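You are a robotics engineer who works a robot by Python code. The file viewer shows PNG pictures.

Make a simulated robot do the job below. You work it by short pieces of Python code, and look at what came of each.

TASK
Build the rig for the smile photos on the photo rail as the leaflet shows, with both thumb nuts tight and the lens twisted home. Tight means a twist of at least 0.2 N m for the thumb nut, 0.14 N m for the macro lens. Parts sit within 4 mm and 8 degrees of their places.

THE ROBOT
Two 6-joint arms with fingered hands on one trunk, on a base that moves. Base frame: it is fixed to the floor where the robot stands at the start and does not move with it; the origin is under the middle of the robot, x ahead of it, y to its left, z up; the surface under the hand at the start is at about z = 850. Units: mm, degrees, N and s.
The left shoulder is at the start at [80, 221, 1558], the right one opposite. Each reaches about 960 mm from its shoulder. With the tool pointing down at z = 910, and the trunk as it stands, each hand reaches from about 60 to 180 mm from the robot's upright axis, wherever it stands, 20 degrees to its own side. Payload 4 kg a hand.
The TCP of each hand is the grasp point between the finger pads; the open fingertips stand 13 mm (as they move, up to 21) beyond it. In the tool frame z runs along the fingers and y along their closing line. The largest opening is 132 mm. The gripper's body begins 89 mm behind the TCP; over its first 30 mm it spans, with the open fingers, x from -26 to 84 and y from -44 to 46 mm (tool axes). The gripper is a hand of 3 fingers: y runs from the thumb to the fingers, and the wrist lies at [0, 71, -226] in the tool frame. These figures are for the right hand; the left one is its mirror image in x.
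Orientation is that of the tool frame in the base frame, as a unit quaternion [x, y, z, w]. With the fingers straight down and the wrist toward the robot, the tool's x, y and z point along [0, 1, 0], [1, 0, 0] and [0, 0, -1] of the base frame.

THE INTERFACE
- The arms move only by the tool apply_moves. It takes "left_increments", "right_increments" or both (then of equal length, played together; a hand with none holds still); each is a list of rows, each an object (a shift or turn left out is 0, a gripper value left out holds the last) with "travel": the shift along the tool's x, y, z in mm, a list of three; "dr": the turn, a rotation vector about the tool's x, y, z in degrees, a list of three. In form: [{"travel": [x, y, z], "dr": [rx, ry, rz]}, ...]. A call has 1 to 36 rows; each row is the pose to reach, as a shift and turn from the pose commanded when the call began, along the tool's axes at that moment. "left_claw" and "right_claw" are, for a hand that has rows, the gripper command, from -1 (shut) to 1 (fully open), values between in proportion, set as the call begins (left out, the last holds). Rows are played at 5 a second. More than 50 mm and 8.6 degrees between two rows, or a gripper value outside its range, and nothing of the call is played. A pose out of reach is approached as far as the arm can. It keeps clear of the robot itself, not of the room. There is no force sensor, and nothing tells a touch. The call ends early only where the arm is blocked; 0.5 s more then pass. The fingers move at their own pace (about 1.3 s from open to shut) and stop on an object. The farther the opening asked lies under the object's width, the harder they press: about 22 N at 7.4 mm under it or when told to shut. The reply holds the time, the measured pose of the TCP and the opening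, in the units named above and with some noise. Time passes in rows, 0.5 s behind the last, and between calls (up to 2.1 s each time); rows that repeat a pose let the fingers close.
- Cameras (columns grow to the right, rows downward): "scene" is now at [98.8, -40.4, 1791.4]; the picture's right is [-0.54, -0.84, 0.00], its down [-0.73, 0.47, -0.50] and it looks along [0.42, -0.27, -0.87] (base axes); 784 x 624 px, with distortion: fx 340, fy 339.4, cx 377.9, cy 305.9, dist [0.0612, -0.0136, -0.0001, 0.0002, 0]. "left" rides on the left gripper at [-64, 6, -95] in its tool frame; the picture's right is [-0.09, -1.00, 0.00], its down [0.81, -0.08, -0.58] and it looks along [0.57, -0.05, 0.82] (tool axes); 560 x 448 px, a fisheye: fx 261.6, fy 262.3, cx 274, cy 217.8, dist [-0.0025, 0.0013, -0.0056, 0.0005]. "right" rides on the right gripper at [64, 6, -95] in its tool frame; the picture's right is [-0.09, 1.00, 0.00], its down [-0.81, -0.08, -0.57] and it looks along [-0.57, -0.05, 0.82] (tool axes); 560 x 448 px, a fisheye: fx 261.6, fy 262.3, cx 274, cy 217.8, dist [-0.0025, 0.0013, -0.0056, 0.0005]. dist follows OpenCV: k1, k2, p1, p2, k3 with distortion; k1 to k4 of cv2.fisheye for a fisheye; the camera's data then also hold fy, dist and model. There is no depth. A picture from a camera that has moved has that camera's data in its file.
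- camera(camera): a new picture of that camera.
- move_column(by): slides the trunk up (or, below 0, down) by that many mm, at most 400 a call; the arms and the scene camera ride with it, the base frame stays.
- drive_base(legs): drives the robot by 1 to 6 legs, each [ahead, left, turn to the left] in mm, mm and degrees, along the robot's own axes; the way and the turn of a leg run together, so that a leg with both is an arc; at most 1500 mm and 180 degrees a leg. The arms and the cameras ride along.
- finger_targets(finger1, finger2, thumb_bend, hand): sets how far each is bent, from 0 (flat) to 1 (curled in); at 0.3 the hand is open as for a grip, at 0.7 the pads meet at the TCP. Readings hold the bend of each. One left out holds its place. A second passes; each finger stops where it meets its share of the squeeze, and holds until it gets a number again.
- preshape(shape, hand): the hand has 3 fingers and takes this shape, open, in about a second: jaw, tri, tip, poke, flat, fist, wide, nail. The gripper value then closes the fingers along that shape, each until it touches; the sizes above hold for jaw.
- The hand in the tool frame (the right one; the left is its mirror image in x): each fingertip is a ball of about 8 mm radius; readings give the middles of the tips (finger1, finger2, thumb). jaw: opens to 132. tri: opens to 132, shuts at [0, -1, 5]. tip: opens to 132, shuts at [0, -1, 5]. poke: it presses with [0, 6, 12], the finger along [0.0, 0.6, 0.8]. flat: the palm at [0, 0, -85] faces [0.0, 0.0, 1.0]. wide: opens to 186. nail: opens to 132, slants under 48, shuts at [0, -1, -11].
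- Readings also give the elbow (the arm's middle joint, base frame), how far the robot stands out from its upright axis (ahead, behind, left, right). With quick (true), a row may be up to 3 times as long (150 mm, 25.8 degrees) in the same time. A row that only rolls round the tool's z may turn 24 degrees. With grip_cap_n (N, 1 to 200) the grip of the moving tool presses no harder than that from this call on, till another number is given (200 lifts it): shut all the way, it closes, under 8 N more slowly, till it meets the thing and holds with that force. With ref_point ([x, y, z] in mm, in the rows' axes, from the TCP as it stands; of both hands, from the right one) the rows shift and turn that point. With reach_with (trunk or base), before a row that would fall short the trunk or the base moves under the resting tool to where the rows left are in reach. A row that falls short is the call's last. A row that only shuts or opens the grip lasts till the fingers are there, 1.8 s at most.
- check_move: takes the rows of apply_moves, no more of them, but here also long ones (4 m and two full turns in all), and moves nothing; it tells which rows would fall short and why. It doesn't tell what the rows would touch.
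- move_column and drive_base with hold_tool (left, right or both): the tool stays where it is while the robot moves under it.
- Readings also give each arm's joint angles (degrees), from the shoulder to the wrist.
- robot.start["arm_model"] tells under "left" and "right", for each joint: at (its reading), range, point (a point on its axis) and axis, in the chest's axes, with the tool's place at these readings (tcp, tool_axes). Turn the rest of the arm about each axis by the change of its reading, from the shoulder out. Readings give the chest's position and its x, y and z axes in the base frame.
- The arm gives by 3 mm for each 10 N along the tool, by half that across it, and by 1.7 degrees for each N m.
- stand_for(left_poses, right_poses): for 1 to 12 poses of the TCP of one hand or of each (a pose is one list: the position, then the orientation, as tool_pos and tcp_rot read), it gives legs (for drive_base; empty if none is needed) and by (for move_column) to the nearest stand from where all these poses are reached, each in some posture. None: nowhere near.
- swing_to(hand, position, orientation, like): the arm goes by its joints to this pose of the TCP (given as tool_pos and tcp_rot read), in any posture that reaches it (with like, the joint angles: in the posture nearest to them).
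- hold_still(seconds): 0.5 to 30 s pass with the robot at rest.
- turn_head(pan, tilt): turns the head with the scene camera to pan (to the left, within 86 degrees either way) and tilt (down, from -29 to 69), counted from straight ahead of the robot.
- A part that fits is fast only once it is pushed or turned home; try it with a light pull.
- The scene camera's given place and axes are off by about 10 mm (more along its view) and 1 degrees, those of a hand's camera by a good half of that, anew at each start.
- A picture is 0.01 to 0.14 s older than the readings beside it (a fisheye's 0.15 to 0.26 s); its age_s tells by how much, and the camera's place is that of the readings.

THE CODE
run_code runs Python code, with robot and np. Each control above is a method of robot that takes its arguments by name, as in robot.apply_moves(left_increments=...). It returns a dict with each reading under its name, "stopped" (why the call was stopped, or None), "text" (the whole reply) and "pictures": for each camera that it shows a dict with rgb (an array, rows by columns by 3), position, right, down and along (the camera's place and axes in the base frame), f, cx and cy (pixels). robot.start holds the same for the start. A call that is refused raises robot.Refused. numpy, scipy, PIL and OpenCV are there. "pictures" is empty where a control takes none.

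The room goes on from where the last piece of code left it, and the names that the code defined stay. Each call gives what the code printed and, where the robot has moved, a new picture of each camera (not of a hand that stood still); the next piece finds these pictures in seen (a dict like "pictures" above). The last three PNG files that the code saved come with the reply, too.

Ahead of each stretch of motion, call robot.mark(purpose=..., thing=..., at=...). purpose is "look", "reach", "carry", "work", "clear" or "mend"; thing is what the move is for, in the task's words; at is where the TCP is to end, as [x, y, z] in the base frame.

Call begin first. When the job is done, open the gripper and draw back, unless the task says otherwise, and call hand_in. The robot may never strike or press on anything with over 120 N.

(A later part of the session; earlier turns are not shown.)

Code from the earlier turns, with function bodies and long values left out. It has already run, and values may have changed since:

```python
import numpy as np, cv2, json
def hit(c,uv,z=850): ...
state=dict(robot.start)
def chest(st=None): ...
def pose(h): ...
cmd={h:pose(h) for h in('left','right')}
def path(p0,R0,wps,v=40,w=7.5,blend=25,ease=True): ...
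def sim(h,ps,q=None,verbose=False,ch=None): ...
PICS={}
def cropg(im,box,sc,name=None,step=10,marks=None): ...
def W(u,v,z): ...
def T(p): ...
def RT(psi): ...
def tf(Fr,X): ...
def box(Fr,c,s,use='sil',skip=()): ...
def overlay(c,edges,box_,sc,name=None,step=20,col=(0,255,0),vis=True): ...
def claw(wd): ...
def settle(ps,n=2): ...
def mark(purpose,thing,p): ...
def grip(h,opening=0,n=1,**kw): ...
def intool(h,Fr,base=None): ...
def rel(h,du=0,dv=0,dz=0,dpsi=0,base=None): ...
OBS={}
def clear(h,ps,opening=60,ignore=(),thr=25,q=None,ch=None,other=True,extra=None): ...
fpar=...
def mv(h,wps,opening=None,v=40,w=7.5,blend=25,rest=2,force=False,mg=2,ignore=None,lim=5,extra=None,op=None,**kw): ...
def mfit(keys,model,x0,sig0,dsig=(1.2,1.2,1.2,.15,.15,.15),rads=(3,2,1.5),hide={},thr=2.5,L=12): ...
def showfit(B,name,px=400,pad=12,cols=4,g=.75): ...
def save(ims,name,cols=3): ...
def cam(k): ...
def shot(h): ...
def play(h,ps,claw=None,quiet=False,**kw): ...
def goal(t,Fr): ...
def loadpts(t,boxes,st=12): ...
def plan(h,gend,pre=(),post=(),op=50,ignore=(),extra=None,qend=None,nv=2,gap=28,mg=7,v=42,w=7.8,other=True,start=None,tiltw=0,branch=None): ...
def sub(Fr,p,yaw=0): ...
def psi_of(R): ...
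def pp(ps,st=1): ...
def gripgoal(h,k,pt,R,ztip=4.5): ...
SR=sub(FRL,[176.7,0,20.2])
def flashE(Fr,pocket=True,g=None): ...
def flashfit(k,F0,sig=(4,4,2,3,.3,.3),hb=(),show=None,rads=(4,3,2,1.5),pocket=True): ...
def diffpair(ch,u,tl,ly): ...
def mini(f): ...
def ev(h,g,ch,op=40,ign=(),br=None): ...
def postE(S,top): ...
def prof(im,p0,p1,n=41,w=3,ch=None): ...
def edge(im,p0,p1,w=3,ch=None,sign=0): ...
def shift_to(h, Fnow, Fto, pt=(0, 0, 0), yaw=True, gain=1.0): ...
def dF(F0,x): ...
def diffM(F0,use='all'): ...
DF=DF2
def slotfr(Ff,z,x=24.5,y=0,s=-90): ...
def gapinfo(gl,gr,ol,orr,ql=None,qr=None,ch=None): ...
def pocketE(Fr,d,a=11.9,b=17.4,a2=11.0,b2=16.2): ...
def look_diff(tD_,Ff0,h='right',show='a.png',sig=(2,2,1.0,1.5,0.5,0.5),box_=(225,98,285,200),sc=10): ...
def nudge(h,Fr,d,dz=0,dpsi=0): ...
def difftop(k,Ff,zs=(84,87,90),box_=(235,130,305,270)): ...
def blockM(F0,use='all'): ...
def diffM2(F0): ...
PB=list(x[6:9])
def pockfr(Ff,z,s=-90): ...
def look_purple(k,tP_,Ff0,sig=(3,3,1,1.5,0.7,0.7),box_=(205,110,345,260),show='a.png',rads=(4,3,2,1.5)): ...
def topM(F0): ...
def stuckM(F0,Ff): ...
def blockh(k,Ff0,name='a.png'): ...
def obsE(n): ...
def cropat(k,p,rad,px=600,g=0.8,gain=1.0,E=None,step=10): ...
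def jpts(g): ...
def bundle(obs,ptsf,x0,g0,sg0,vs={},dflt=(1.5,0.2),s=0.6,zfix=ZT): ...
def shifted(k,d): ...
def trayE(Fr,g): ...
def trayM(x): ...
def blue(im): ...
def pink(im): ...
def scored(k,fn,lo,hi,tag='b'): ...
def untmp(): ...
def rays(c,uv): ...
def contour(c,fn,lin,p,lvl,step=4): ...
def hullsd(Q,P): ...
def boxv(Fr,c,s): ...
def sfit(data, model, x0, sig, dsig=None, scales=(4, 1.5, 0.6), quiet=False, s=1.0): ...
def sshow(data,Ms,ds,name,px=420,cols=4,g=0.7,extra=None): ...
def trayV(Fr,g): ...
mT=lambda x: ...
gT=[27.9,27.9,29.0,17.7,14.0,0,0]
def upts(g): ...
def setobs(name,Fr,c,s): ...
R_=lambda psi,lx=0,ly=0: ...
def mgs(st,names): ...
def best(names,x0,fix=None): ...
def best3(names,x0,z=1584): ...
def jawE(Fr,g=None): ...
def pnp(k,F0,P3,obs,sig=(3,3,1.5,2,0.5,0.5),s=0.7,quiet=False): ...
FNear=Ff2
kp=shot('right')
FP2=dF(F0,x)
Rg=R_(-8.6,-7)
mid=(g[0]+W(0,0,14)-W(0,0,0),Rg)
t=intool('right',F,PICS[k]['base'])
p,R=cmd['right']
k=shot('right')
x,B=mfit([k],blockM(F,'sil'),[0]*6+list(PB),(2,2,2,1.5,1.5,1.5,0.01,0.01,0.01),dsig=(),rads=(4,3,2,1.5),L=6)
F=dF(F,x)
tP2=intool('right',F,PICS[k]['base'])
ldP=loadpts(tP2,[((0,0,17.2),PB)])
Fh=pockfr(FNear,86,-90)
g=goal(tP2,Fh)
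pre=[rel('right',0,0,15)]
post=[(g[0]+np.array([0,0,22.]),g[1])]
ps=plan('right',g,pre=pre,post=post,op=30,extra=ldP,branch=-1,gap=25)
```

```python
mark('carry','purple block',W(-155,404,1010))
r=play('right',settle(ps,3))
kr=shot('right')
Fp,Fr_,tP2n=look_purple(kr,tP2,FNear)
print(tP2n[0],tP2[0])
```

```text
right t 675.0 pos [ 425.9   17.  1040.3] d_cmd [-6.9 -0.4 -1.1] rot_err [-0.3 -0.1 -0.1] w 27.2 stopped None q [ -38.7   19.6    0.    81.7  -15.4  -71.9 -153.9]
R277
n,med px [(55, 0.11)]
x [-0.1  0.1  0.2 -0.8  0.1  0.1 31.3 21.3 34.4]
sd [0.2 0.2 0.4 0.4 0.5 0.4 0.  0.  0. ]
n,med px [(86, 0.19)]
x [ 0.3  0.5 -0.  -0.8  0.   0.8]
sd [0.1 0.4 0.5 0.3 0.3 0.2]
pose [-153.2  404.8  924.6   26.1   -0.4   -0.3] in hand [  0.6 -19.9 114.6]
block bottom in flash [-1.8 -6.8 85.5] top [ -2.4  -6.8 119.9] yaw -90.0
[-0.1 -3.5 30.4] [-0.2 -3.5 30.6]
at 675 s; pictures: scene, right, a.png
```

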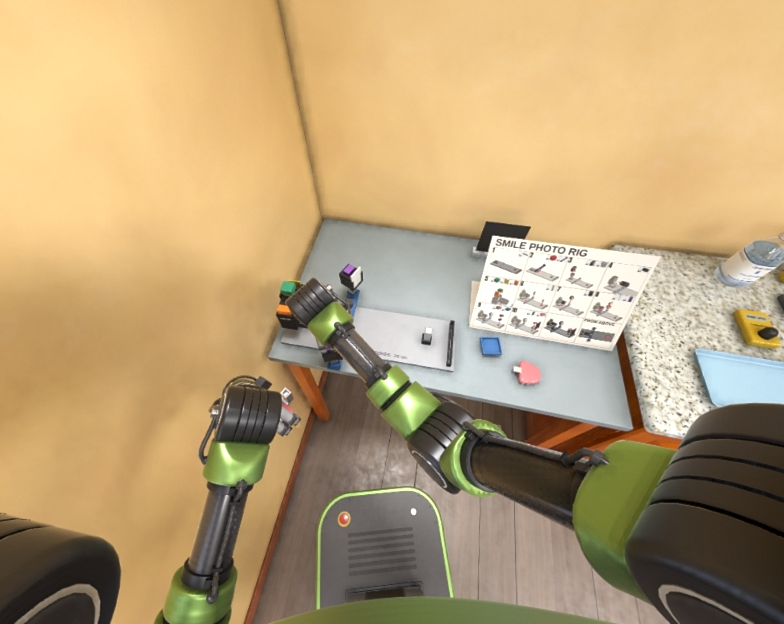

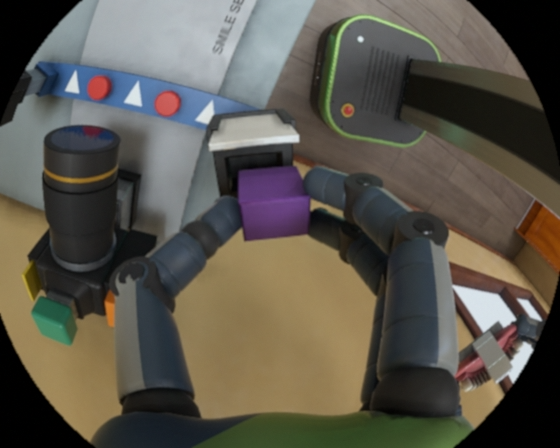

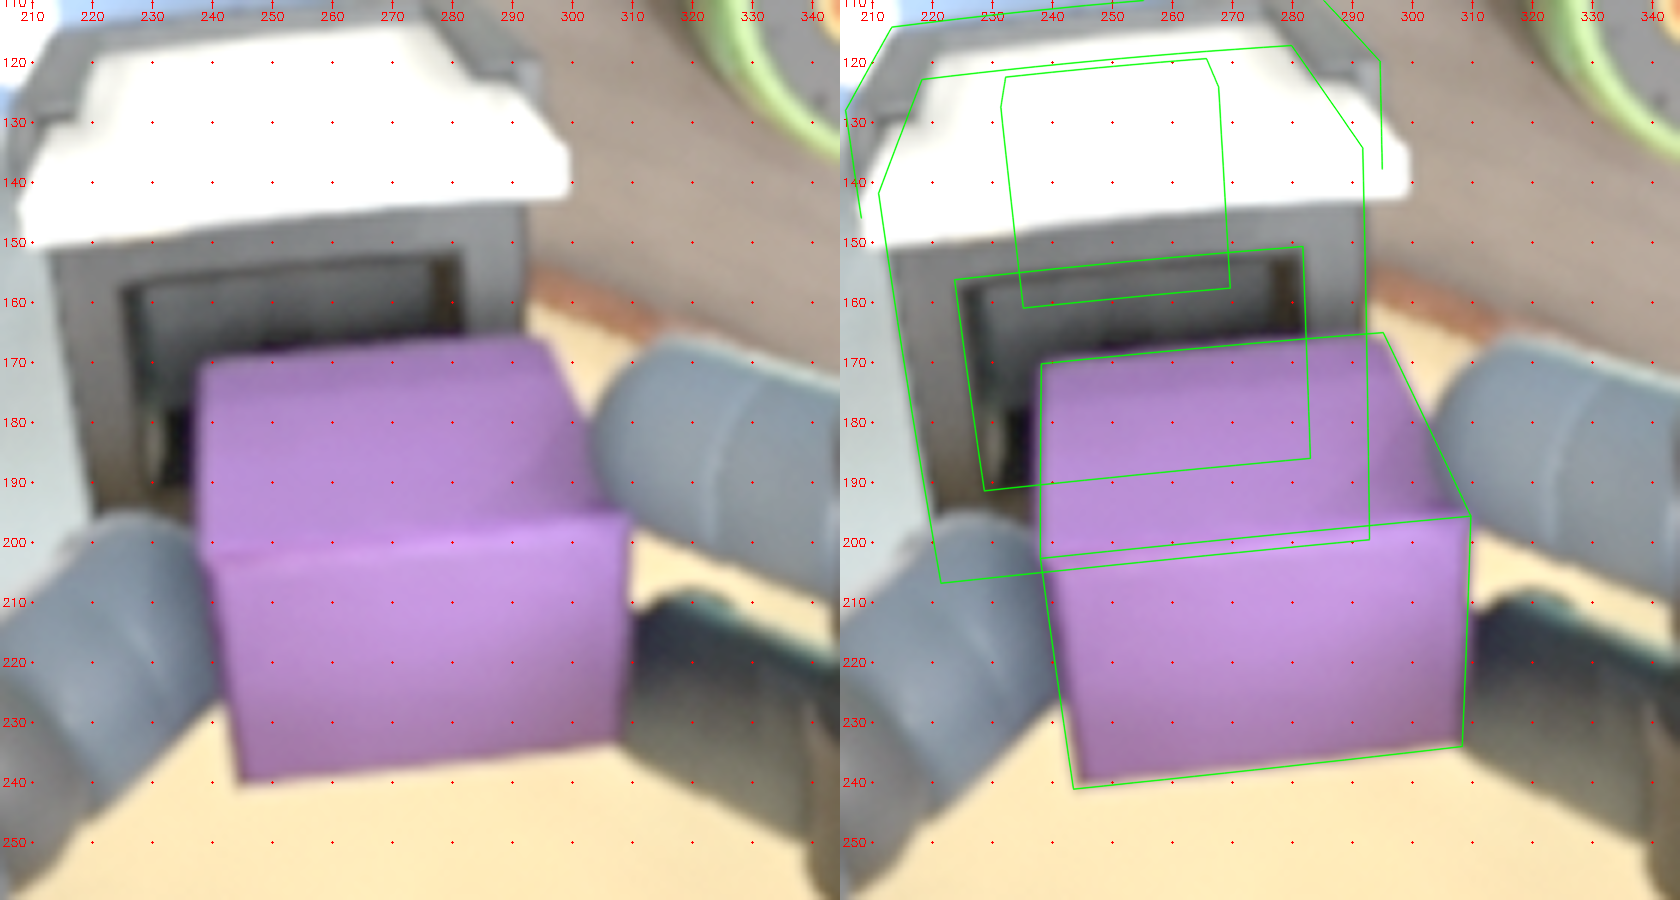

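```python
mv('right',[nudge('right',Fr_,(1.5,5.3),-10)],v=15,rest=3,ignore=('flashN','diffN'))
kr=shot('right')
Fp,Fr_,tP2=look_purple(kr,tP2,Fr_)
```

```text
right rows 2 margin 17.4 err 0.0 near {} qend [ -37.   21.    0.   77.  -15.  -69. -155.]
right t 676.0 T [-154.4  403.6 1031. ] d [ 1.8 -6.2 -0.4] w 27.2 mg 17.4
R278
n,med px [(55, 0.13)]
x [ 0.2  0.2  0.4 -0.5  0.1 -0.4 31.3 21.3 34.4]
sd [0.2 0.2 0.5 0.5 0.5 0.5 0.  0.  0. ]
n,med px [(83, 0.14)]
x [-0.4 -0.6  0.8  0.2  0.2 -0.4]
sd [0.1 0.4 0.5 0.3 0.3 0.2]
pose [-153.3  404.1  925.4   26.4   -0.2   -0.7] in hand [ -1.  -12.9 104.7]
block bottom in flash [ 0.3 -0.8 75. ] top [ -0.1  -0.4 109.4] yaw -89.9
at 676 s; pictures: scene, right, a.png
```

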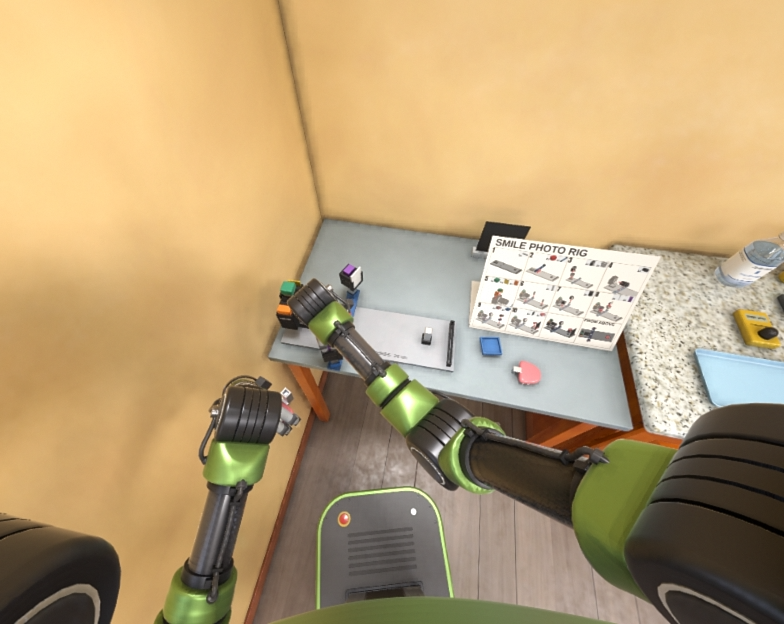

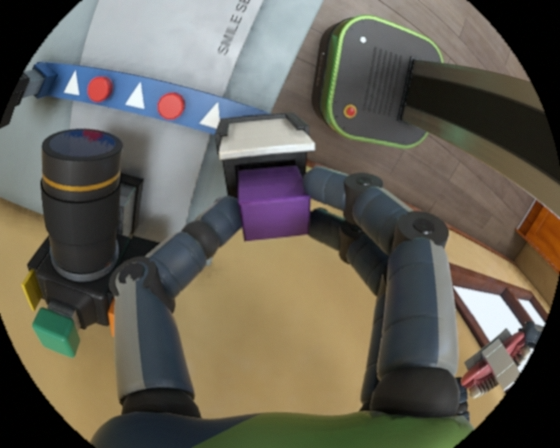

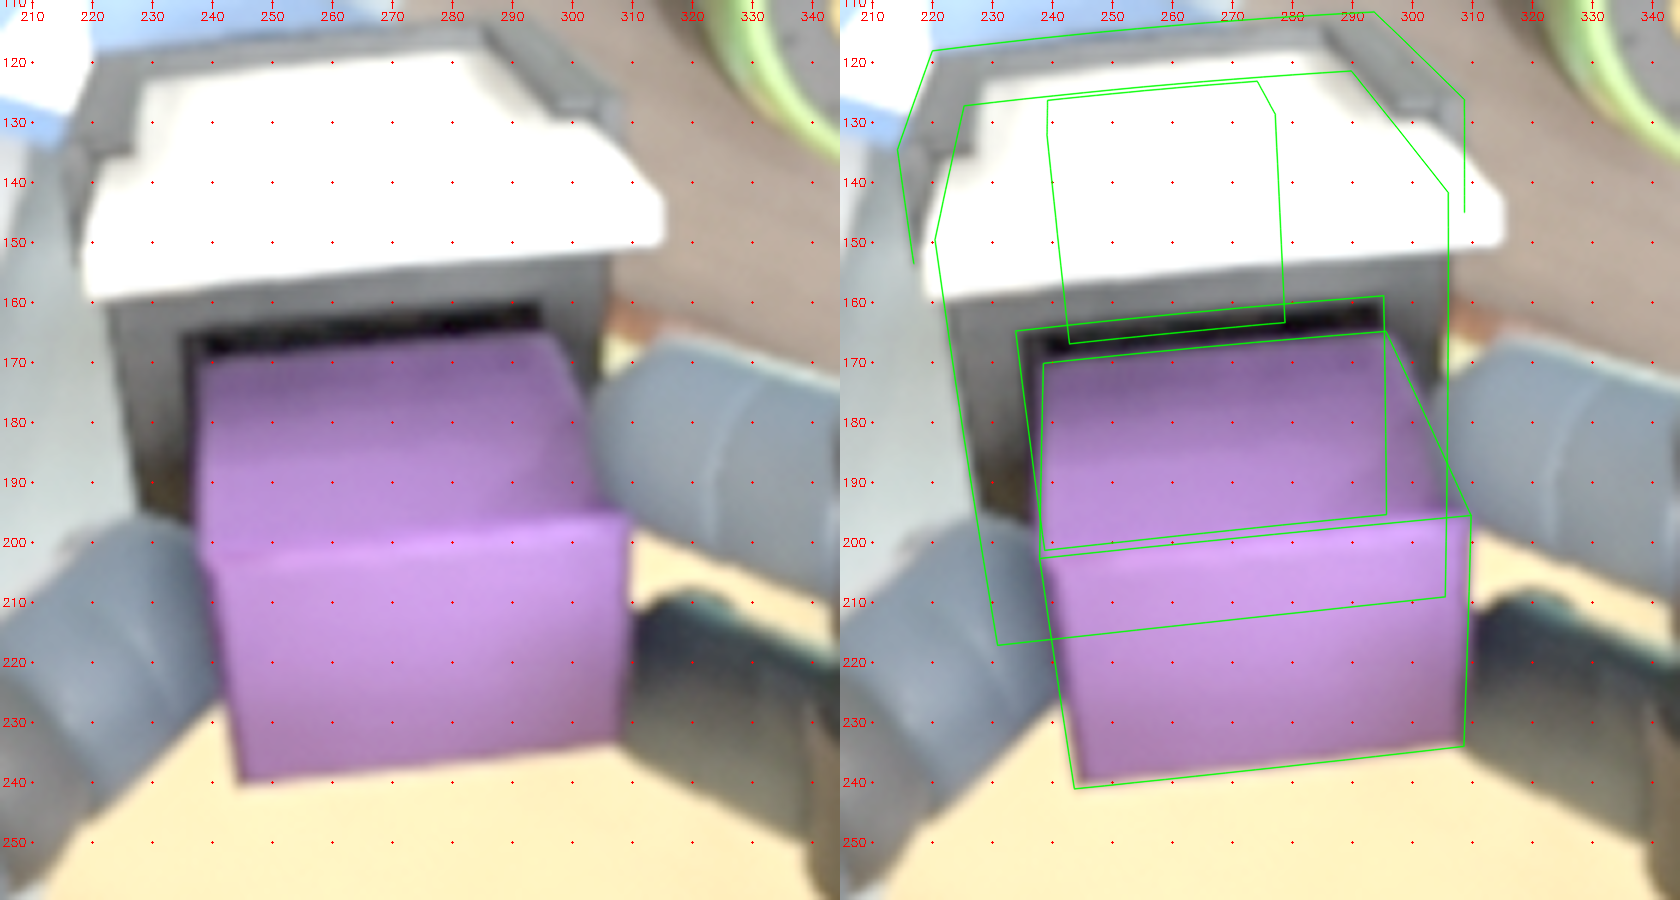

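```python
mv('right',[nudge('right',Fr_,(-0.3,0.6),-19)],v=12,rest=2,ignore=('flashN','diffN'))
kr=shot('right')
Fp,Fr_,tP2=look_purple(kr,tP2,Fr_)
```

```text
right rows 4 margin 17.6 err 0.0 near {} qend [ -37.   22.    0.   74.  -15.  -66. -154.]
right t 677.6 T [-154.8  406.9 1013.9] d [ 1.9 -3.2  1.5] w 27.6 mg 17.6
R279
n,med px [(50, 0.1)]
x [ 0.3 -0.1  0.1  0.   0.4 -1.  31.3 21.3 34.4]
sd [0.3 0.2 0.5 0.5 0.5 0.6 0.  0.  0. ]
n,med px [(75, 0.12)]
x [ 0.5  1.5 -0.4 -0.1 -0.7  0.5]
sd [0.1 0.4 0.5 0.2 0.3 0.2]
pose [-153.5  405.6  925.    26.3   -0.9   -0.2] in hand [-1.1 -9.3 88. ]
block bottom in flash [-0.  -0.2 58.2] top [-0.9  0.4 92.6] yaw -89.9
at 678 s; pictures: scene, right, a.png
```

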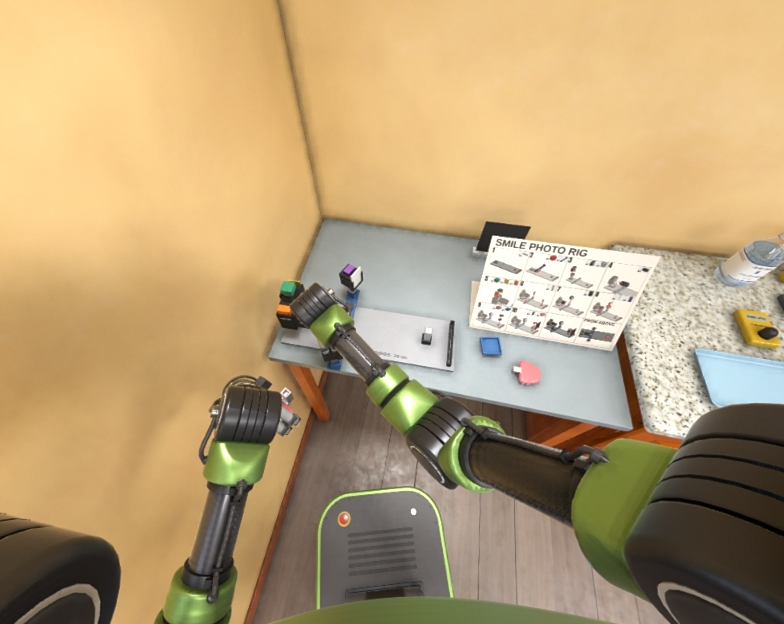

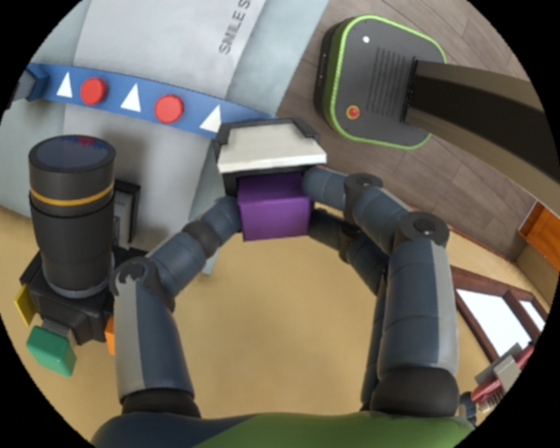

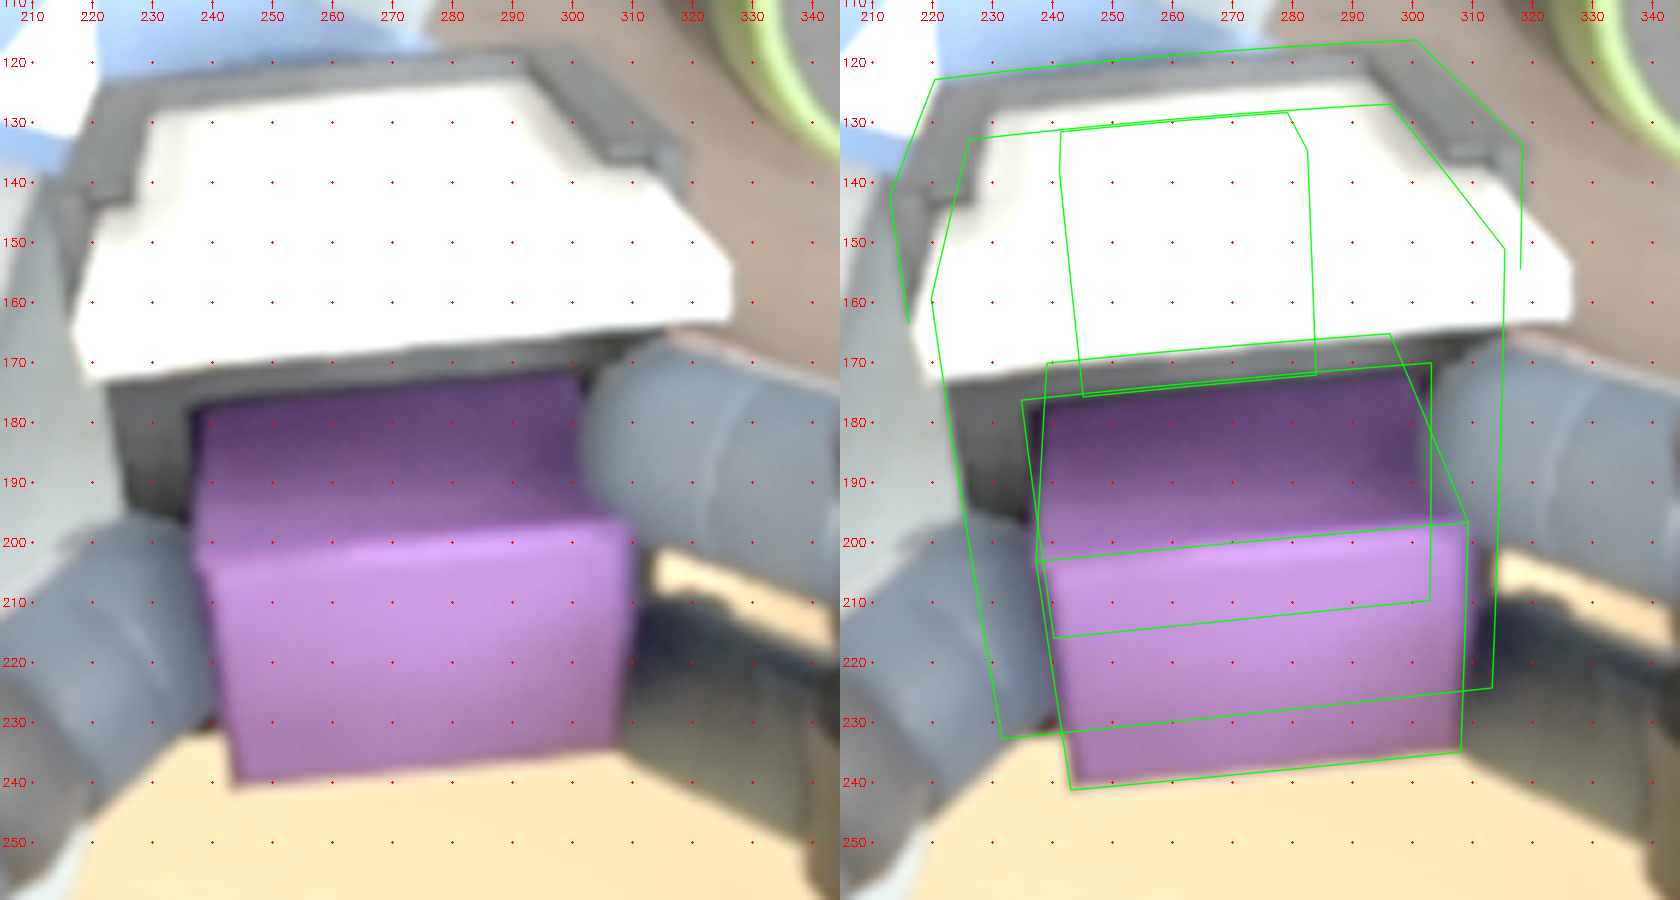

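```python
mark('work','purple block',W(-154,405,1020))
grip('right',41)
p,R=cmd['right']
Rv=R_(psi_of(R),-3)
g=(p+np.array([0,0,21.])+R@np.array([0,1.0,0]),Rv)
play('right',path(p,R,[g],v=15)+[g],quiet=True)
k1=shot('right')
print(T(pose('right')[0]))
Ff,t=flashfit(k1,Fr_,sig=(2,2,1,1.5,.5,.5),hb=[(Fr_,(0,0,75),np.array([23,33,36.])),(Fr_,(24.3,0,54),np.array([5,47,66.]))])
F0=pockfr(Ff,55,-90)
x,B=mfit([k1],blockM(F0,'sil'),[0]*6+list(PB),(.5,.5,4,1.,1.,1.,0.01,0.01,0.01),dsig=(),rads=(4,3,2,1.5),L=6)
Fp=dF(F0,x); print('block bottom',(Ff[1].T@(Fp[0]-Ff[0])).round(1), 'top in hand',intool('right',sub(Fp,(0,0,34.4),0),PICS[k1]['base'])[0])
showfit(B,'a.png',600)
```

```text
right t 678.8 pos [ 434.2   16.4 1012.3] d_cmd [-4.6 -0.6 -0.1] rot_err [-0.3 -0.1 -0.1] w 40.5 stopped None q [ -38.    20.5    0.    75.6  -15.6  -66.8 -153.1]
   T [-154.7  406.  1012.3] tips [[11.6, 27.7, 5.0], [-12.2, 27.9, 4.8], [-0.8, -28.8, 3.8]]
R280
[-155.9  406.9 1033. ]
n,med px [(86, 0.18)]
x [-0.6 -0.2  0.2 -0.1  0.5  0. ]
sd [0.2 0.3 0.3 0.2 0.3 0.2]
pose [-154.   405.1  925.2   26.2   -0.5   -0.2] in hand [  1.   -2.9 108. ]
n,med px [(73, 0.15)]
x [-0.   0.8  3.9 -0.2  2.1 -0.5 31.3 21.3 34.4]
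sd [0.2 0.2 0.3 0.4 0.4 0.4 0.  0.  0. ]
block bottom [ 1.2  0.  58.9] top in hand [ 0.9  0.7 14.9]
at 680 s; pictures: scene, right, a.png
```

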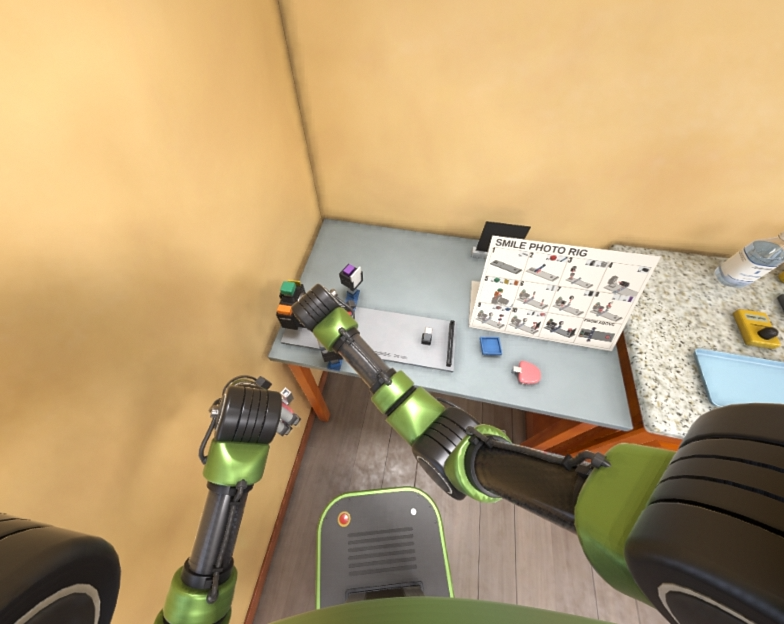

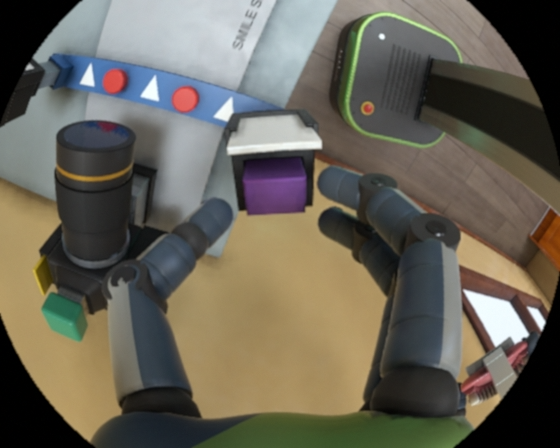

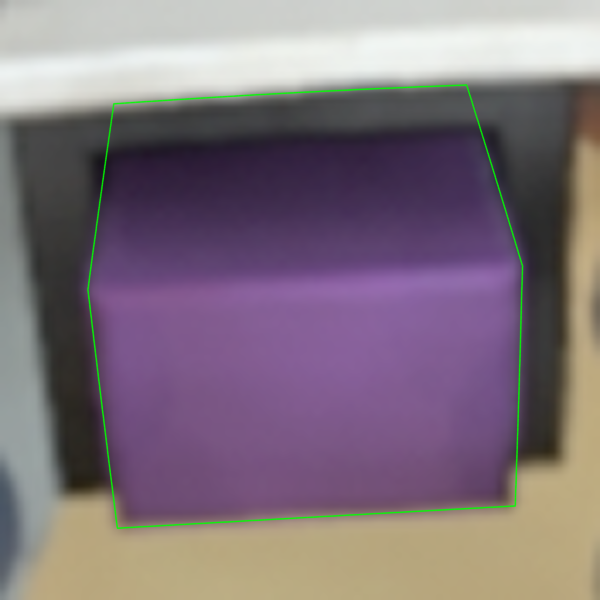

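```python
p,R=cmd['right']
g=(p+np.array([0,0,1.5])+R@np.array([0.3,0.7,0]),R)
r=play('right',[g],-1)
print(state['right_fingertips'])
z0=pose('right')[0][2]-cmd['right'][0][2]
p,R=cmd['right']
g=(p+np.array([0,0,-17.]),R)
r=play('right',settle(path(p,R,[g],v=4),1))
print(z0, state['right_fingertips'])
k1=shot('right')
def blk(k1,Fr_):
    Ff,t=flashfit(k1,Fr_,sig=(2,2,1,1.5,.5,.5),hb=[(Fr_,(0,0,70),np.array([23,33,30.])),(Fr_,(24.3,0,54),np.array([5,47,66.]))])
    return Ff
Ff=blk(k1,Fr_)
blockh(k1,Ff)
```

```text
right t 680.7 pos [ 434.9   17.1 1035.2] d_cmd [-2.3  0.8  0.1] rot_err [-0.1 -0.2 -0.1] w 24.0 stopped None q [ -38.5   17.7    0.    82.8  -16.4  -66.9 -152.7]
[[12.4, 22.5, 5.4], [-12.1, 19.1, 5.9], [-0.3, -21.1, 4.0]]
right t 682.2 pos [ 435.6   16.9 1019.8] d_cmd [-1.6  0.6  1.7] rot_err [ 0.2 -0.4  0.1] w 0.0 stopped None q [ -38.3   17.7    0.    80.3  -16.7  -64.2 -152.1]
0.14326363501459127 [[12.0, 3.4, 4.3], [-11.8, 1.3, 4.5], [-0.1, -3.4, 2.0]]
R281
n,med px [(81, 0.12)]
x [-1.9 -1.1 -1.6 -0.3  0.4  1.9]
sd [0.1 0.3 0.4 0.2 0.3 0.1]
pose [-154.7  403.8  923.4   26.    -0.5    1.8] in hand [ 0.2 -1.2 96.5]
n,med px [(61, 0.12)]
x [ 0.6  0.4 -0.  -0.3  0.3 -1.6]
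sd [0.2 0.3 0.4 0.2 0.3 0.4]
pose [-154.4  404.4  923.4   25.6   -0.1    0.2] in hand [ 0.8 -1.6 96.6]
at 682 s; pictures: scene, right, a.png
```

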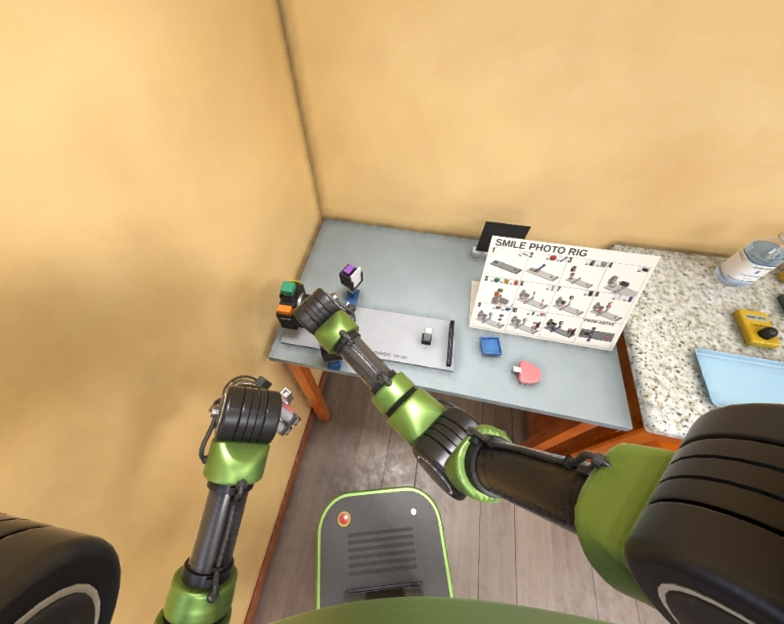

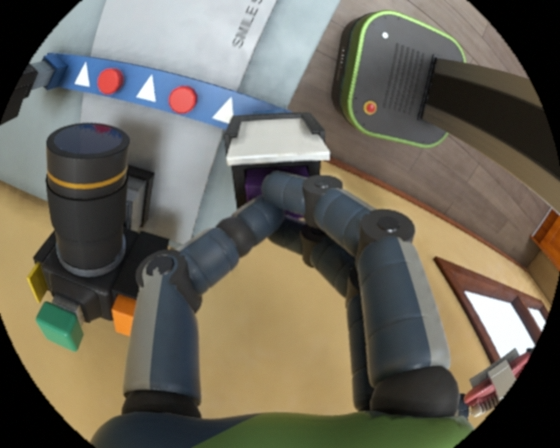

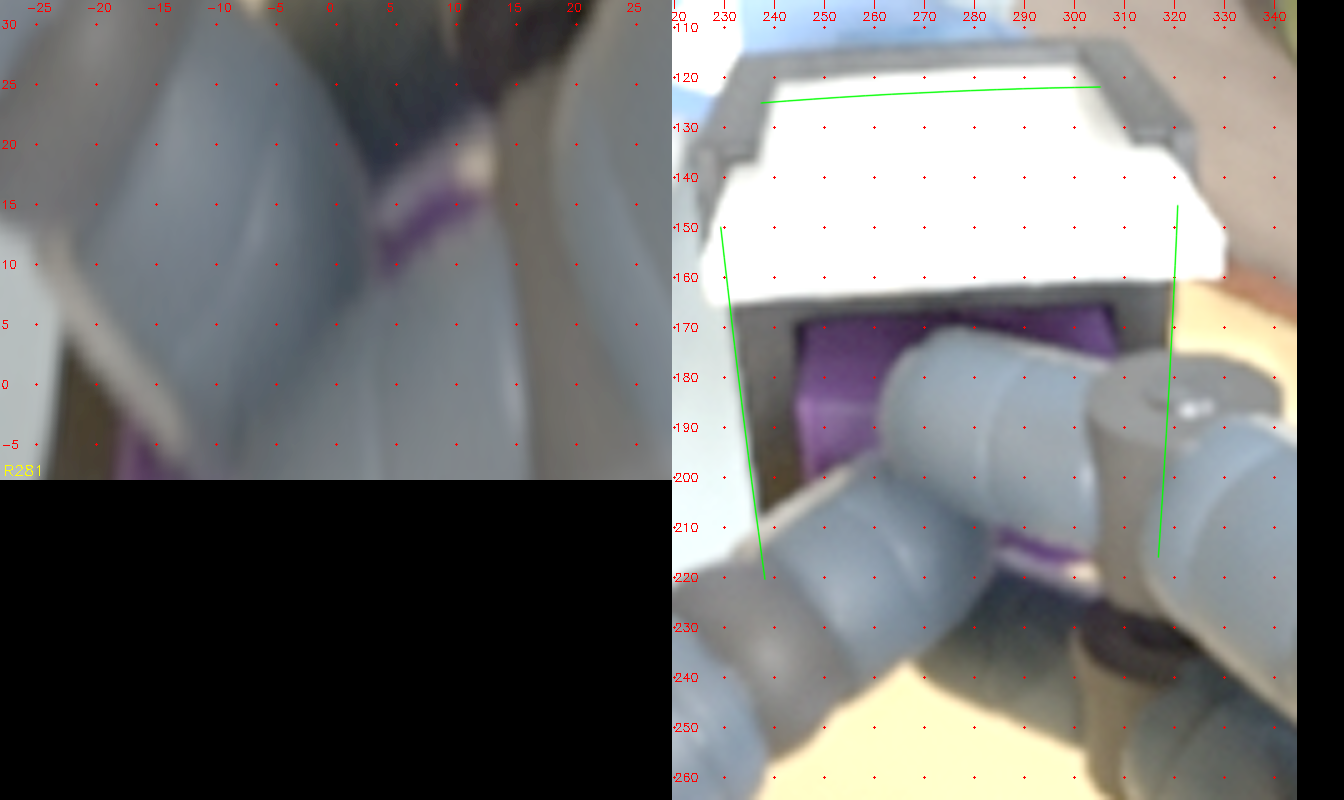

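```python
def topz(k,Ff,px,xp=10.65):
    c=cam(k); a=np.array(c['position']); b=hit(c,px,900.); d=b-a
    al=Ff[1].T@(a-Ff[0]); dl=Ff[1].T@d; s=(xp-al[0])/dl[0]; return (al+s*dl).round(1)
print(topz(k1,Ff,(250,184.7)), topz(k1,Ff,(250,168.5),12.5))
p,R=cmd['right']
g=(p+np.array([0,0,-4.]),R)
r=play('right',settle(path(p,R,[g],v=2),1))
k2=shot('right'); Ff=blk(k2,Ff)
save([cropg(cam(k1)['rgb'],(220,140,300,220),8),cropg(cam(k2)['rgb'],(220,140,300,220),8)],'a.png',cols=2)
```

```text
[10.6 12.7 92.3] [12.5 13.2 77.4]
right t 683.3 pos [ 435.5   16.6 1019.5] d_cmd [-1.7  0.3  5.4] rot_err [ 0.2 -0.5  0.1] w 0.0 stopped None q [ -38.3   17.7    0.    80.2  -16.6  -63.9 -152.1]
R282
n,med px [(79, 0.15)]
x [-0.3  0.1 -0.7 -0.5 -0.2 -0.3]
sd [0.1 0.3 0.5 0.2 0.3 0.2]
pose [-155.   403.7  922.8   25.5   -0.7    1.5] in hand [-0.4 -1.2 96.9]
at 683 s; pictures: scene, a.png
```

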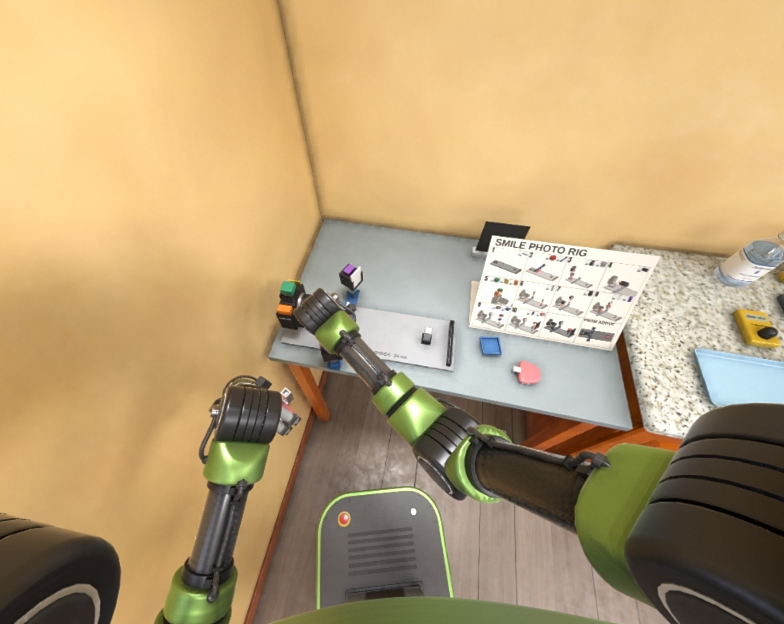

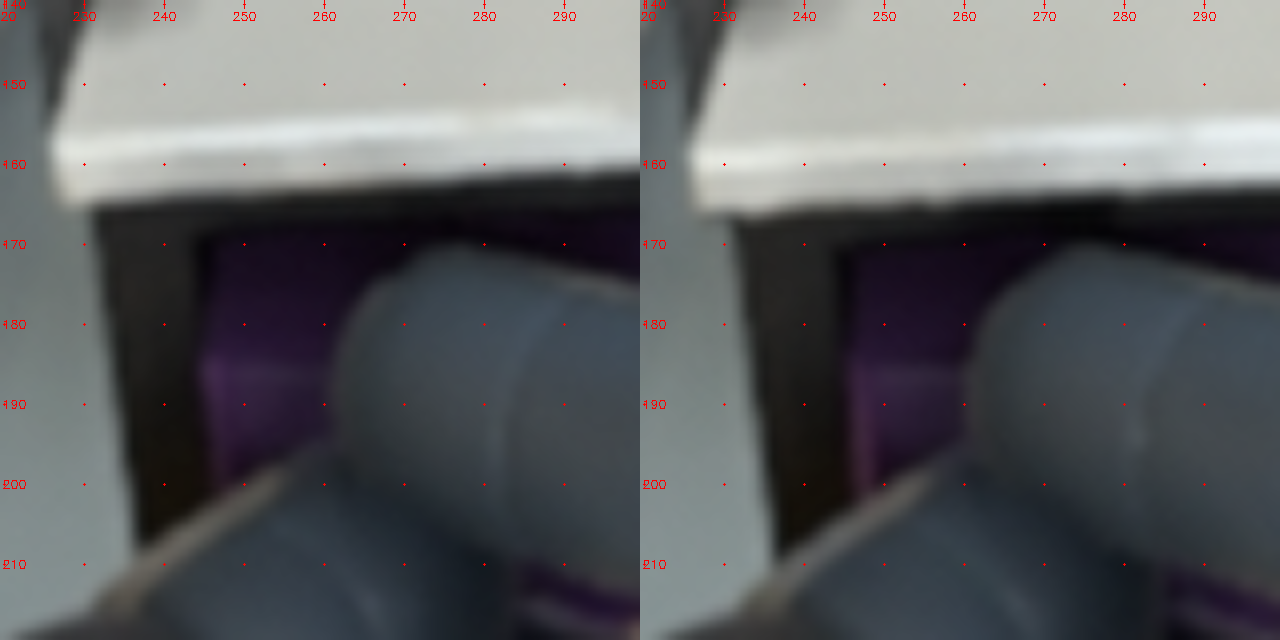

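```python
ch=chest()
for psi in (-79.4,10.6,100.6,190.6):
    for z in (878,915):
        print('pick',psi,z,ev('right',(W(298.4,552.8,z),RT(psi)),ch,72,('tray',)))
    for z in (945,975):
        print('  place',psi-9.2,z,ev('right',(W(106,536.5,z),RT(psi-9.2)),ch,72,('postR',)))
print(gT); print(mini(trayV)); print(fpar(SR))
```

```text
pick -79.4 878 m30 e99 j4=39 j6=-84 j7=59 {'ujaw/fin': 21}
pick -79.4 915 m22 e99 j4=52 j6=-92 j7=65 {}
  place -88.60000000000001 945 m35 e83 j4=67 j6=-79 j7=95 {}
  place -88.60000000000001 975 m31 e81 j4=73 j6=-83 j7=98 {}
pick 10.6 878 --
pick 10.6 915 m9 e99 j4=28 j6=-105 j7=-10 {}
  place 1.4000000000000004 945 m3 e99 j4=35 j6=-111 j7=16 {}
  place 1.4000000000000004 975 --
pick 100.6 878 m41 e97 j4=51 j6=-73 j7=-81 {}
pick 100.6 915 m35 e89 j4=62 j6=-79 j7=-86 {}
  place 91.39999999999999 945 m16 e85 j4=54 j6=-98 j7=-63 {}
  place 91.39999999999999 975 m11 e82 j4=61 j6=-103 j7=-67 {}
pick 190.6 878 m15 e76 j4=67 j6=-38 j7=156 {'leaflet/fin': 18}
pick 190.6 915 m13 e71 j4=75 j6=-45 j7=158 {}
  place 181.4 945 m20 e53 j4=78 j6=-51 j7=-151 {}
  place 181.4 975 m18 e53 j4=84 j6=-56 j7=-153 {}
[27.9, 27.9, 29.0, 17.7, 14.0, 0, 0]
g →a, b; →zt, zb; →cs, cx; →cy; boxv Fr 0 0 zt, zb + 2 / l3 2 a * 2 b * zt, zb - l3 (3) boxv Fr, cx cy, zb 2 / l3 2 cs * 2 cs * zb l3 (3) l2 RET ;
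[104.3 536.7 885.8   1.4   0.    0. ]
at 683 s; pictures: none, as the robot has not moved
```

```python
mark('clear','purple block',W(-154,405,1050))
p,R=cmd['right']
g=(p+np.array([0,0,38.]),R)
r=play('right',settle(path(p,R,[g],v=25),1))
k3=shot('right')
Ff,t=flashfit(k3,FNear,sig=(3,3,2,1.5,.5,.5),hb=[(FNear,(0,0,70),np.array([23,33,28.])),(FNear,(24.3,0,54),np.array([5,47,66.]))])
c=cam(k3)
c=dict(c); c['rgb']=(255*np.clip(c['rgb']/255*1.5,0,1)**.6).astype(np.uint8)
save([cropg(c['rgb'],(220,90,330,200),8),overlay(c,flashE(Ff)[0]+box(pockfr(Ff,48,-90),(0,0,17.2),PB,'all')+box(slotfr(Ff,21.5,24,0),(0,0,DF[2]/2),DF,'all'),(220,90,330,200),8,step=10)],'a.png',cols=2)
```

```text
right t 684.6 pos [ 434.6   16.7 1053.9] d_cmd [-2.6  0.4  1.8] rot_err [-0.  -0.2  0.1] w 0.0 stopped None q [ -38.3   17.9    0.    85.6  -16.   -69.6 -153.7]
R283
n,med px [(88, 0.1)]
x [-0.1  0.9  1.7 -1.1 -0.1  0.6]
sd [0.2 0.4 0.4 0.2 0.3 0.2]
pose [-153.8  405.   926.3   25.9   -0.6   -0.5] in hand [  0.5  -4.7 127.1]
at 685 s; pictures: scene, right, a.png
```

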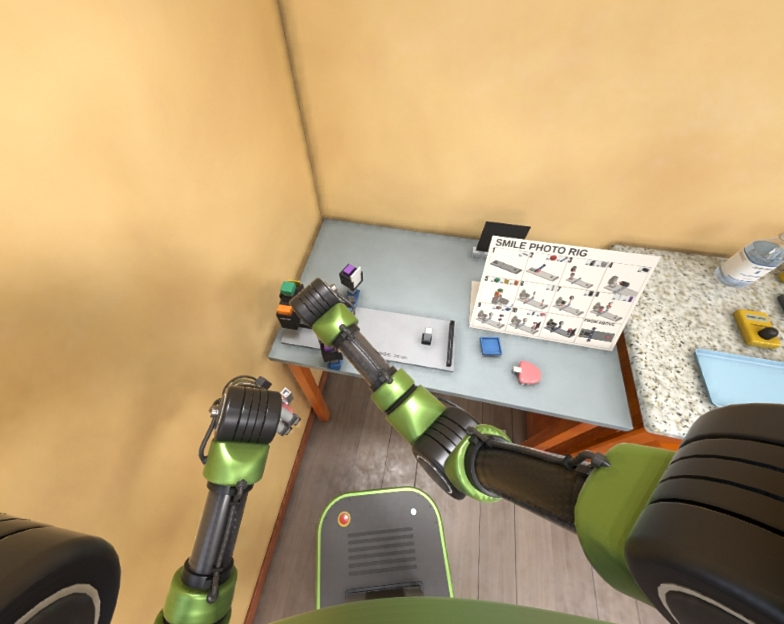

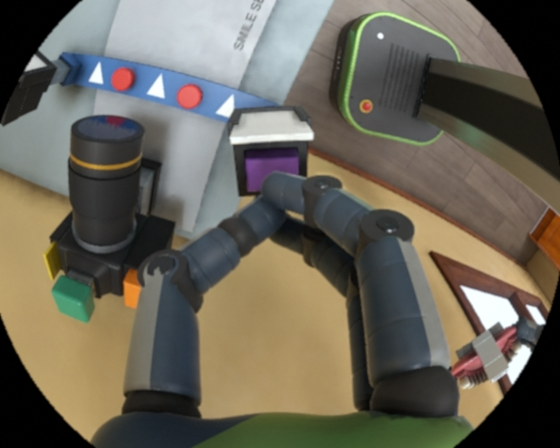

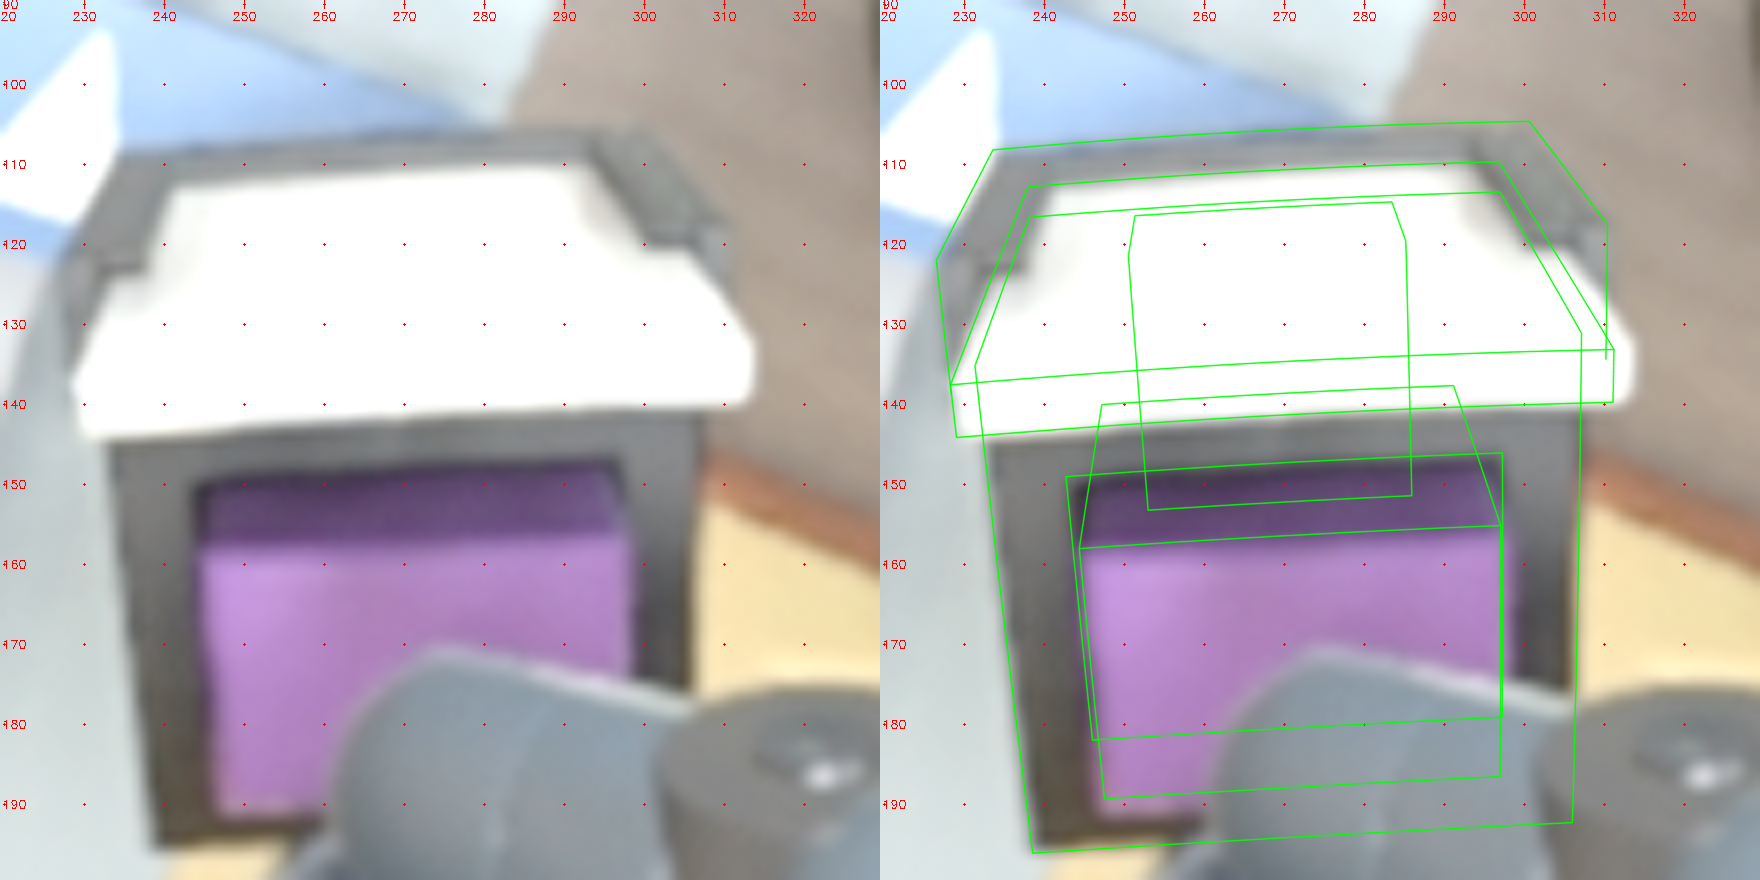

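```python
setobs('purpN',pockfr(FNear,48,-90),(0,0,17.2),PB)
g=(W(298.4,552.8,912),RT(100.6))
ps=plan('right',g,post=[(g[0]+np.array([0,0,20.]),g[1])],op=76,branch=-1)
pp(ps); clear('right',ps,(0,76))
print(np.round(sim('right',ps)[1])[::2])
```

```text
plan 4s 16 [(-145, 413, 1049), (-51, 445, 1027), (46, 475, 1000), (144, 505, 974), (240, 537, 947), (298, 553, 912)]
0 [-145.  413. 1049.] [ 0.  -0.1 -1. ] -153.0
1 [-115.  424. 1042.] [ 0.  -0.1 -1. ] -160.1
2 [ -83.  435. 1035.] [ 0.  -0.1 -1. ] -167.9
3 [ -51.  445. 1027.] [ 0. -0. -1.] -175.7
4 [ -19.  455. 1019.] [ 0. -0. -1.] 176.6
5 [  13.  465. 1010.] [ 0. -0. -1.] 168.8
6 [  46.  475. 1000.] [ 0. -0. -1.] 161.0
7 [ 78. 485. 991.] [ 0. -0. -1.] 153.2
8 [111. 495. 982.] [ 0. -0. -1.] 145.4
9 [144. 505. 974.] [ 0. -0. -1.] 137.7
10 [177. 515. 965.] [ 0. -0. -1.] 129.9
11 [208. 526. 956.] [-0. -0. -1.] 122.1
12 [240. 537. 947.] [-0. -0. -1.] 114.4
13 [272. 546. 938.] [-0. -0. -1.] 106.6
14 [298. 553. 926.] [ 0.  0. -1.] 100.6
15 [298. 553. 912.] [ 0.  0. -1.] 100.6
right rows 16 margin 19.6 err 0.0 near {('diffN', 'fin'): (18, 1), ('tray', 'fin'): (24, 15)} qend [ 11.  17.   0.  62. -41. -79. -87.]
[[ -37.   18.    0.   85.  -17.  -70. -152.]
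 [ -32.   13.    0.   89.  -22.  -72. -142.]
 [ -26.   10.    0.   91.  -28.  -75. -133.]
 [ -20.    8.    0.   90.  -32.  -77. -123.]
 [ -12.    7.    0.   88.  -35.  -79. -115.]
 [  -4.    9.    0.   83.  -38.  -80. -106.]
 [   4.   12.    0.   75.  -39.  -81.  -98.]
 [  11.   16.    0.   66.  -40.  -81.  -88.]]
at 685 s; pictures: none, as the robot has not moved
```

```python
mark('reach','tray',W(298.4,552.8,879))
r=play('right',settle(ps,2),claw(76))
kt=shot('right')
save([cropat(kt,W(298.4,552.8,875),55),cropat(kt,W(105,536.5,905),55)],'a.png',cols=2)
```

```text
right t 689.0 pos [ 426.7 -458.6  915.3] d_cmd [-1.2  1.3  3.3] rot_err [-0.1  0.1  0.1] w 76.8 stopped None q [ 10.3  15.8   0.   64.8 -40.7 -79.9 -87.4]
R284
at 689 s; pictures: scene, right, a.png
```

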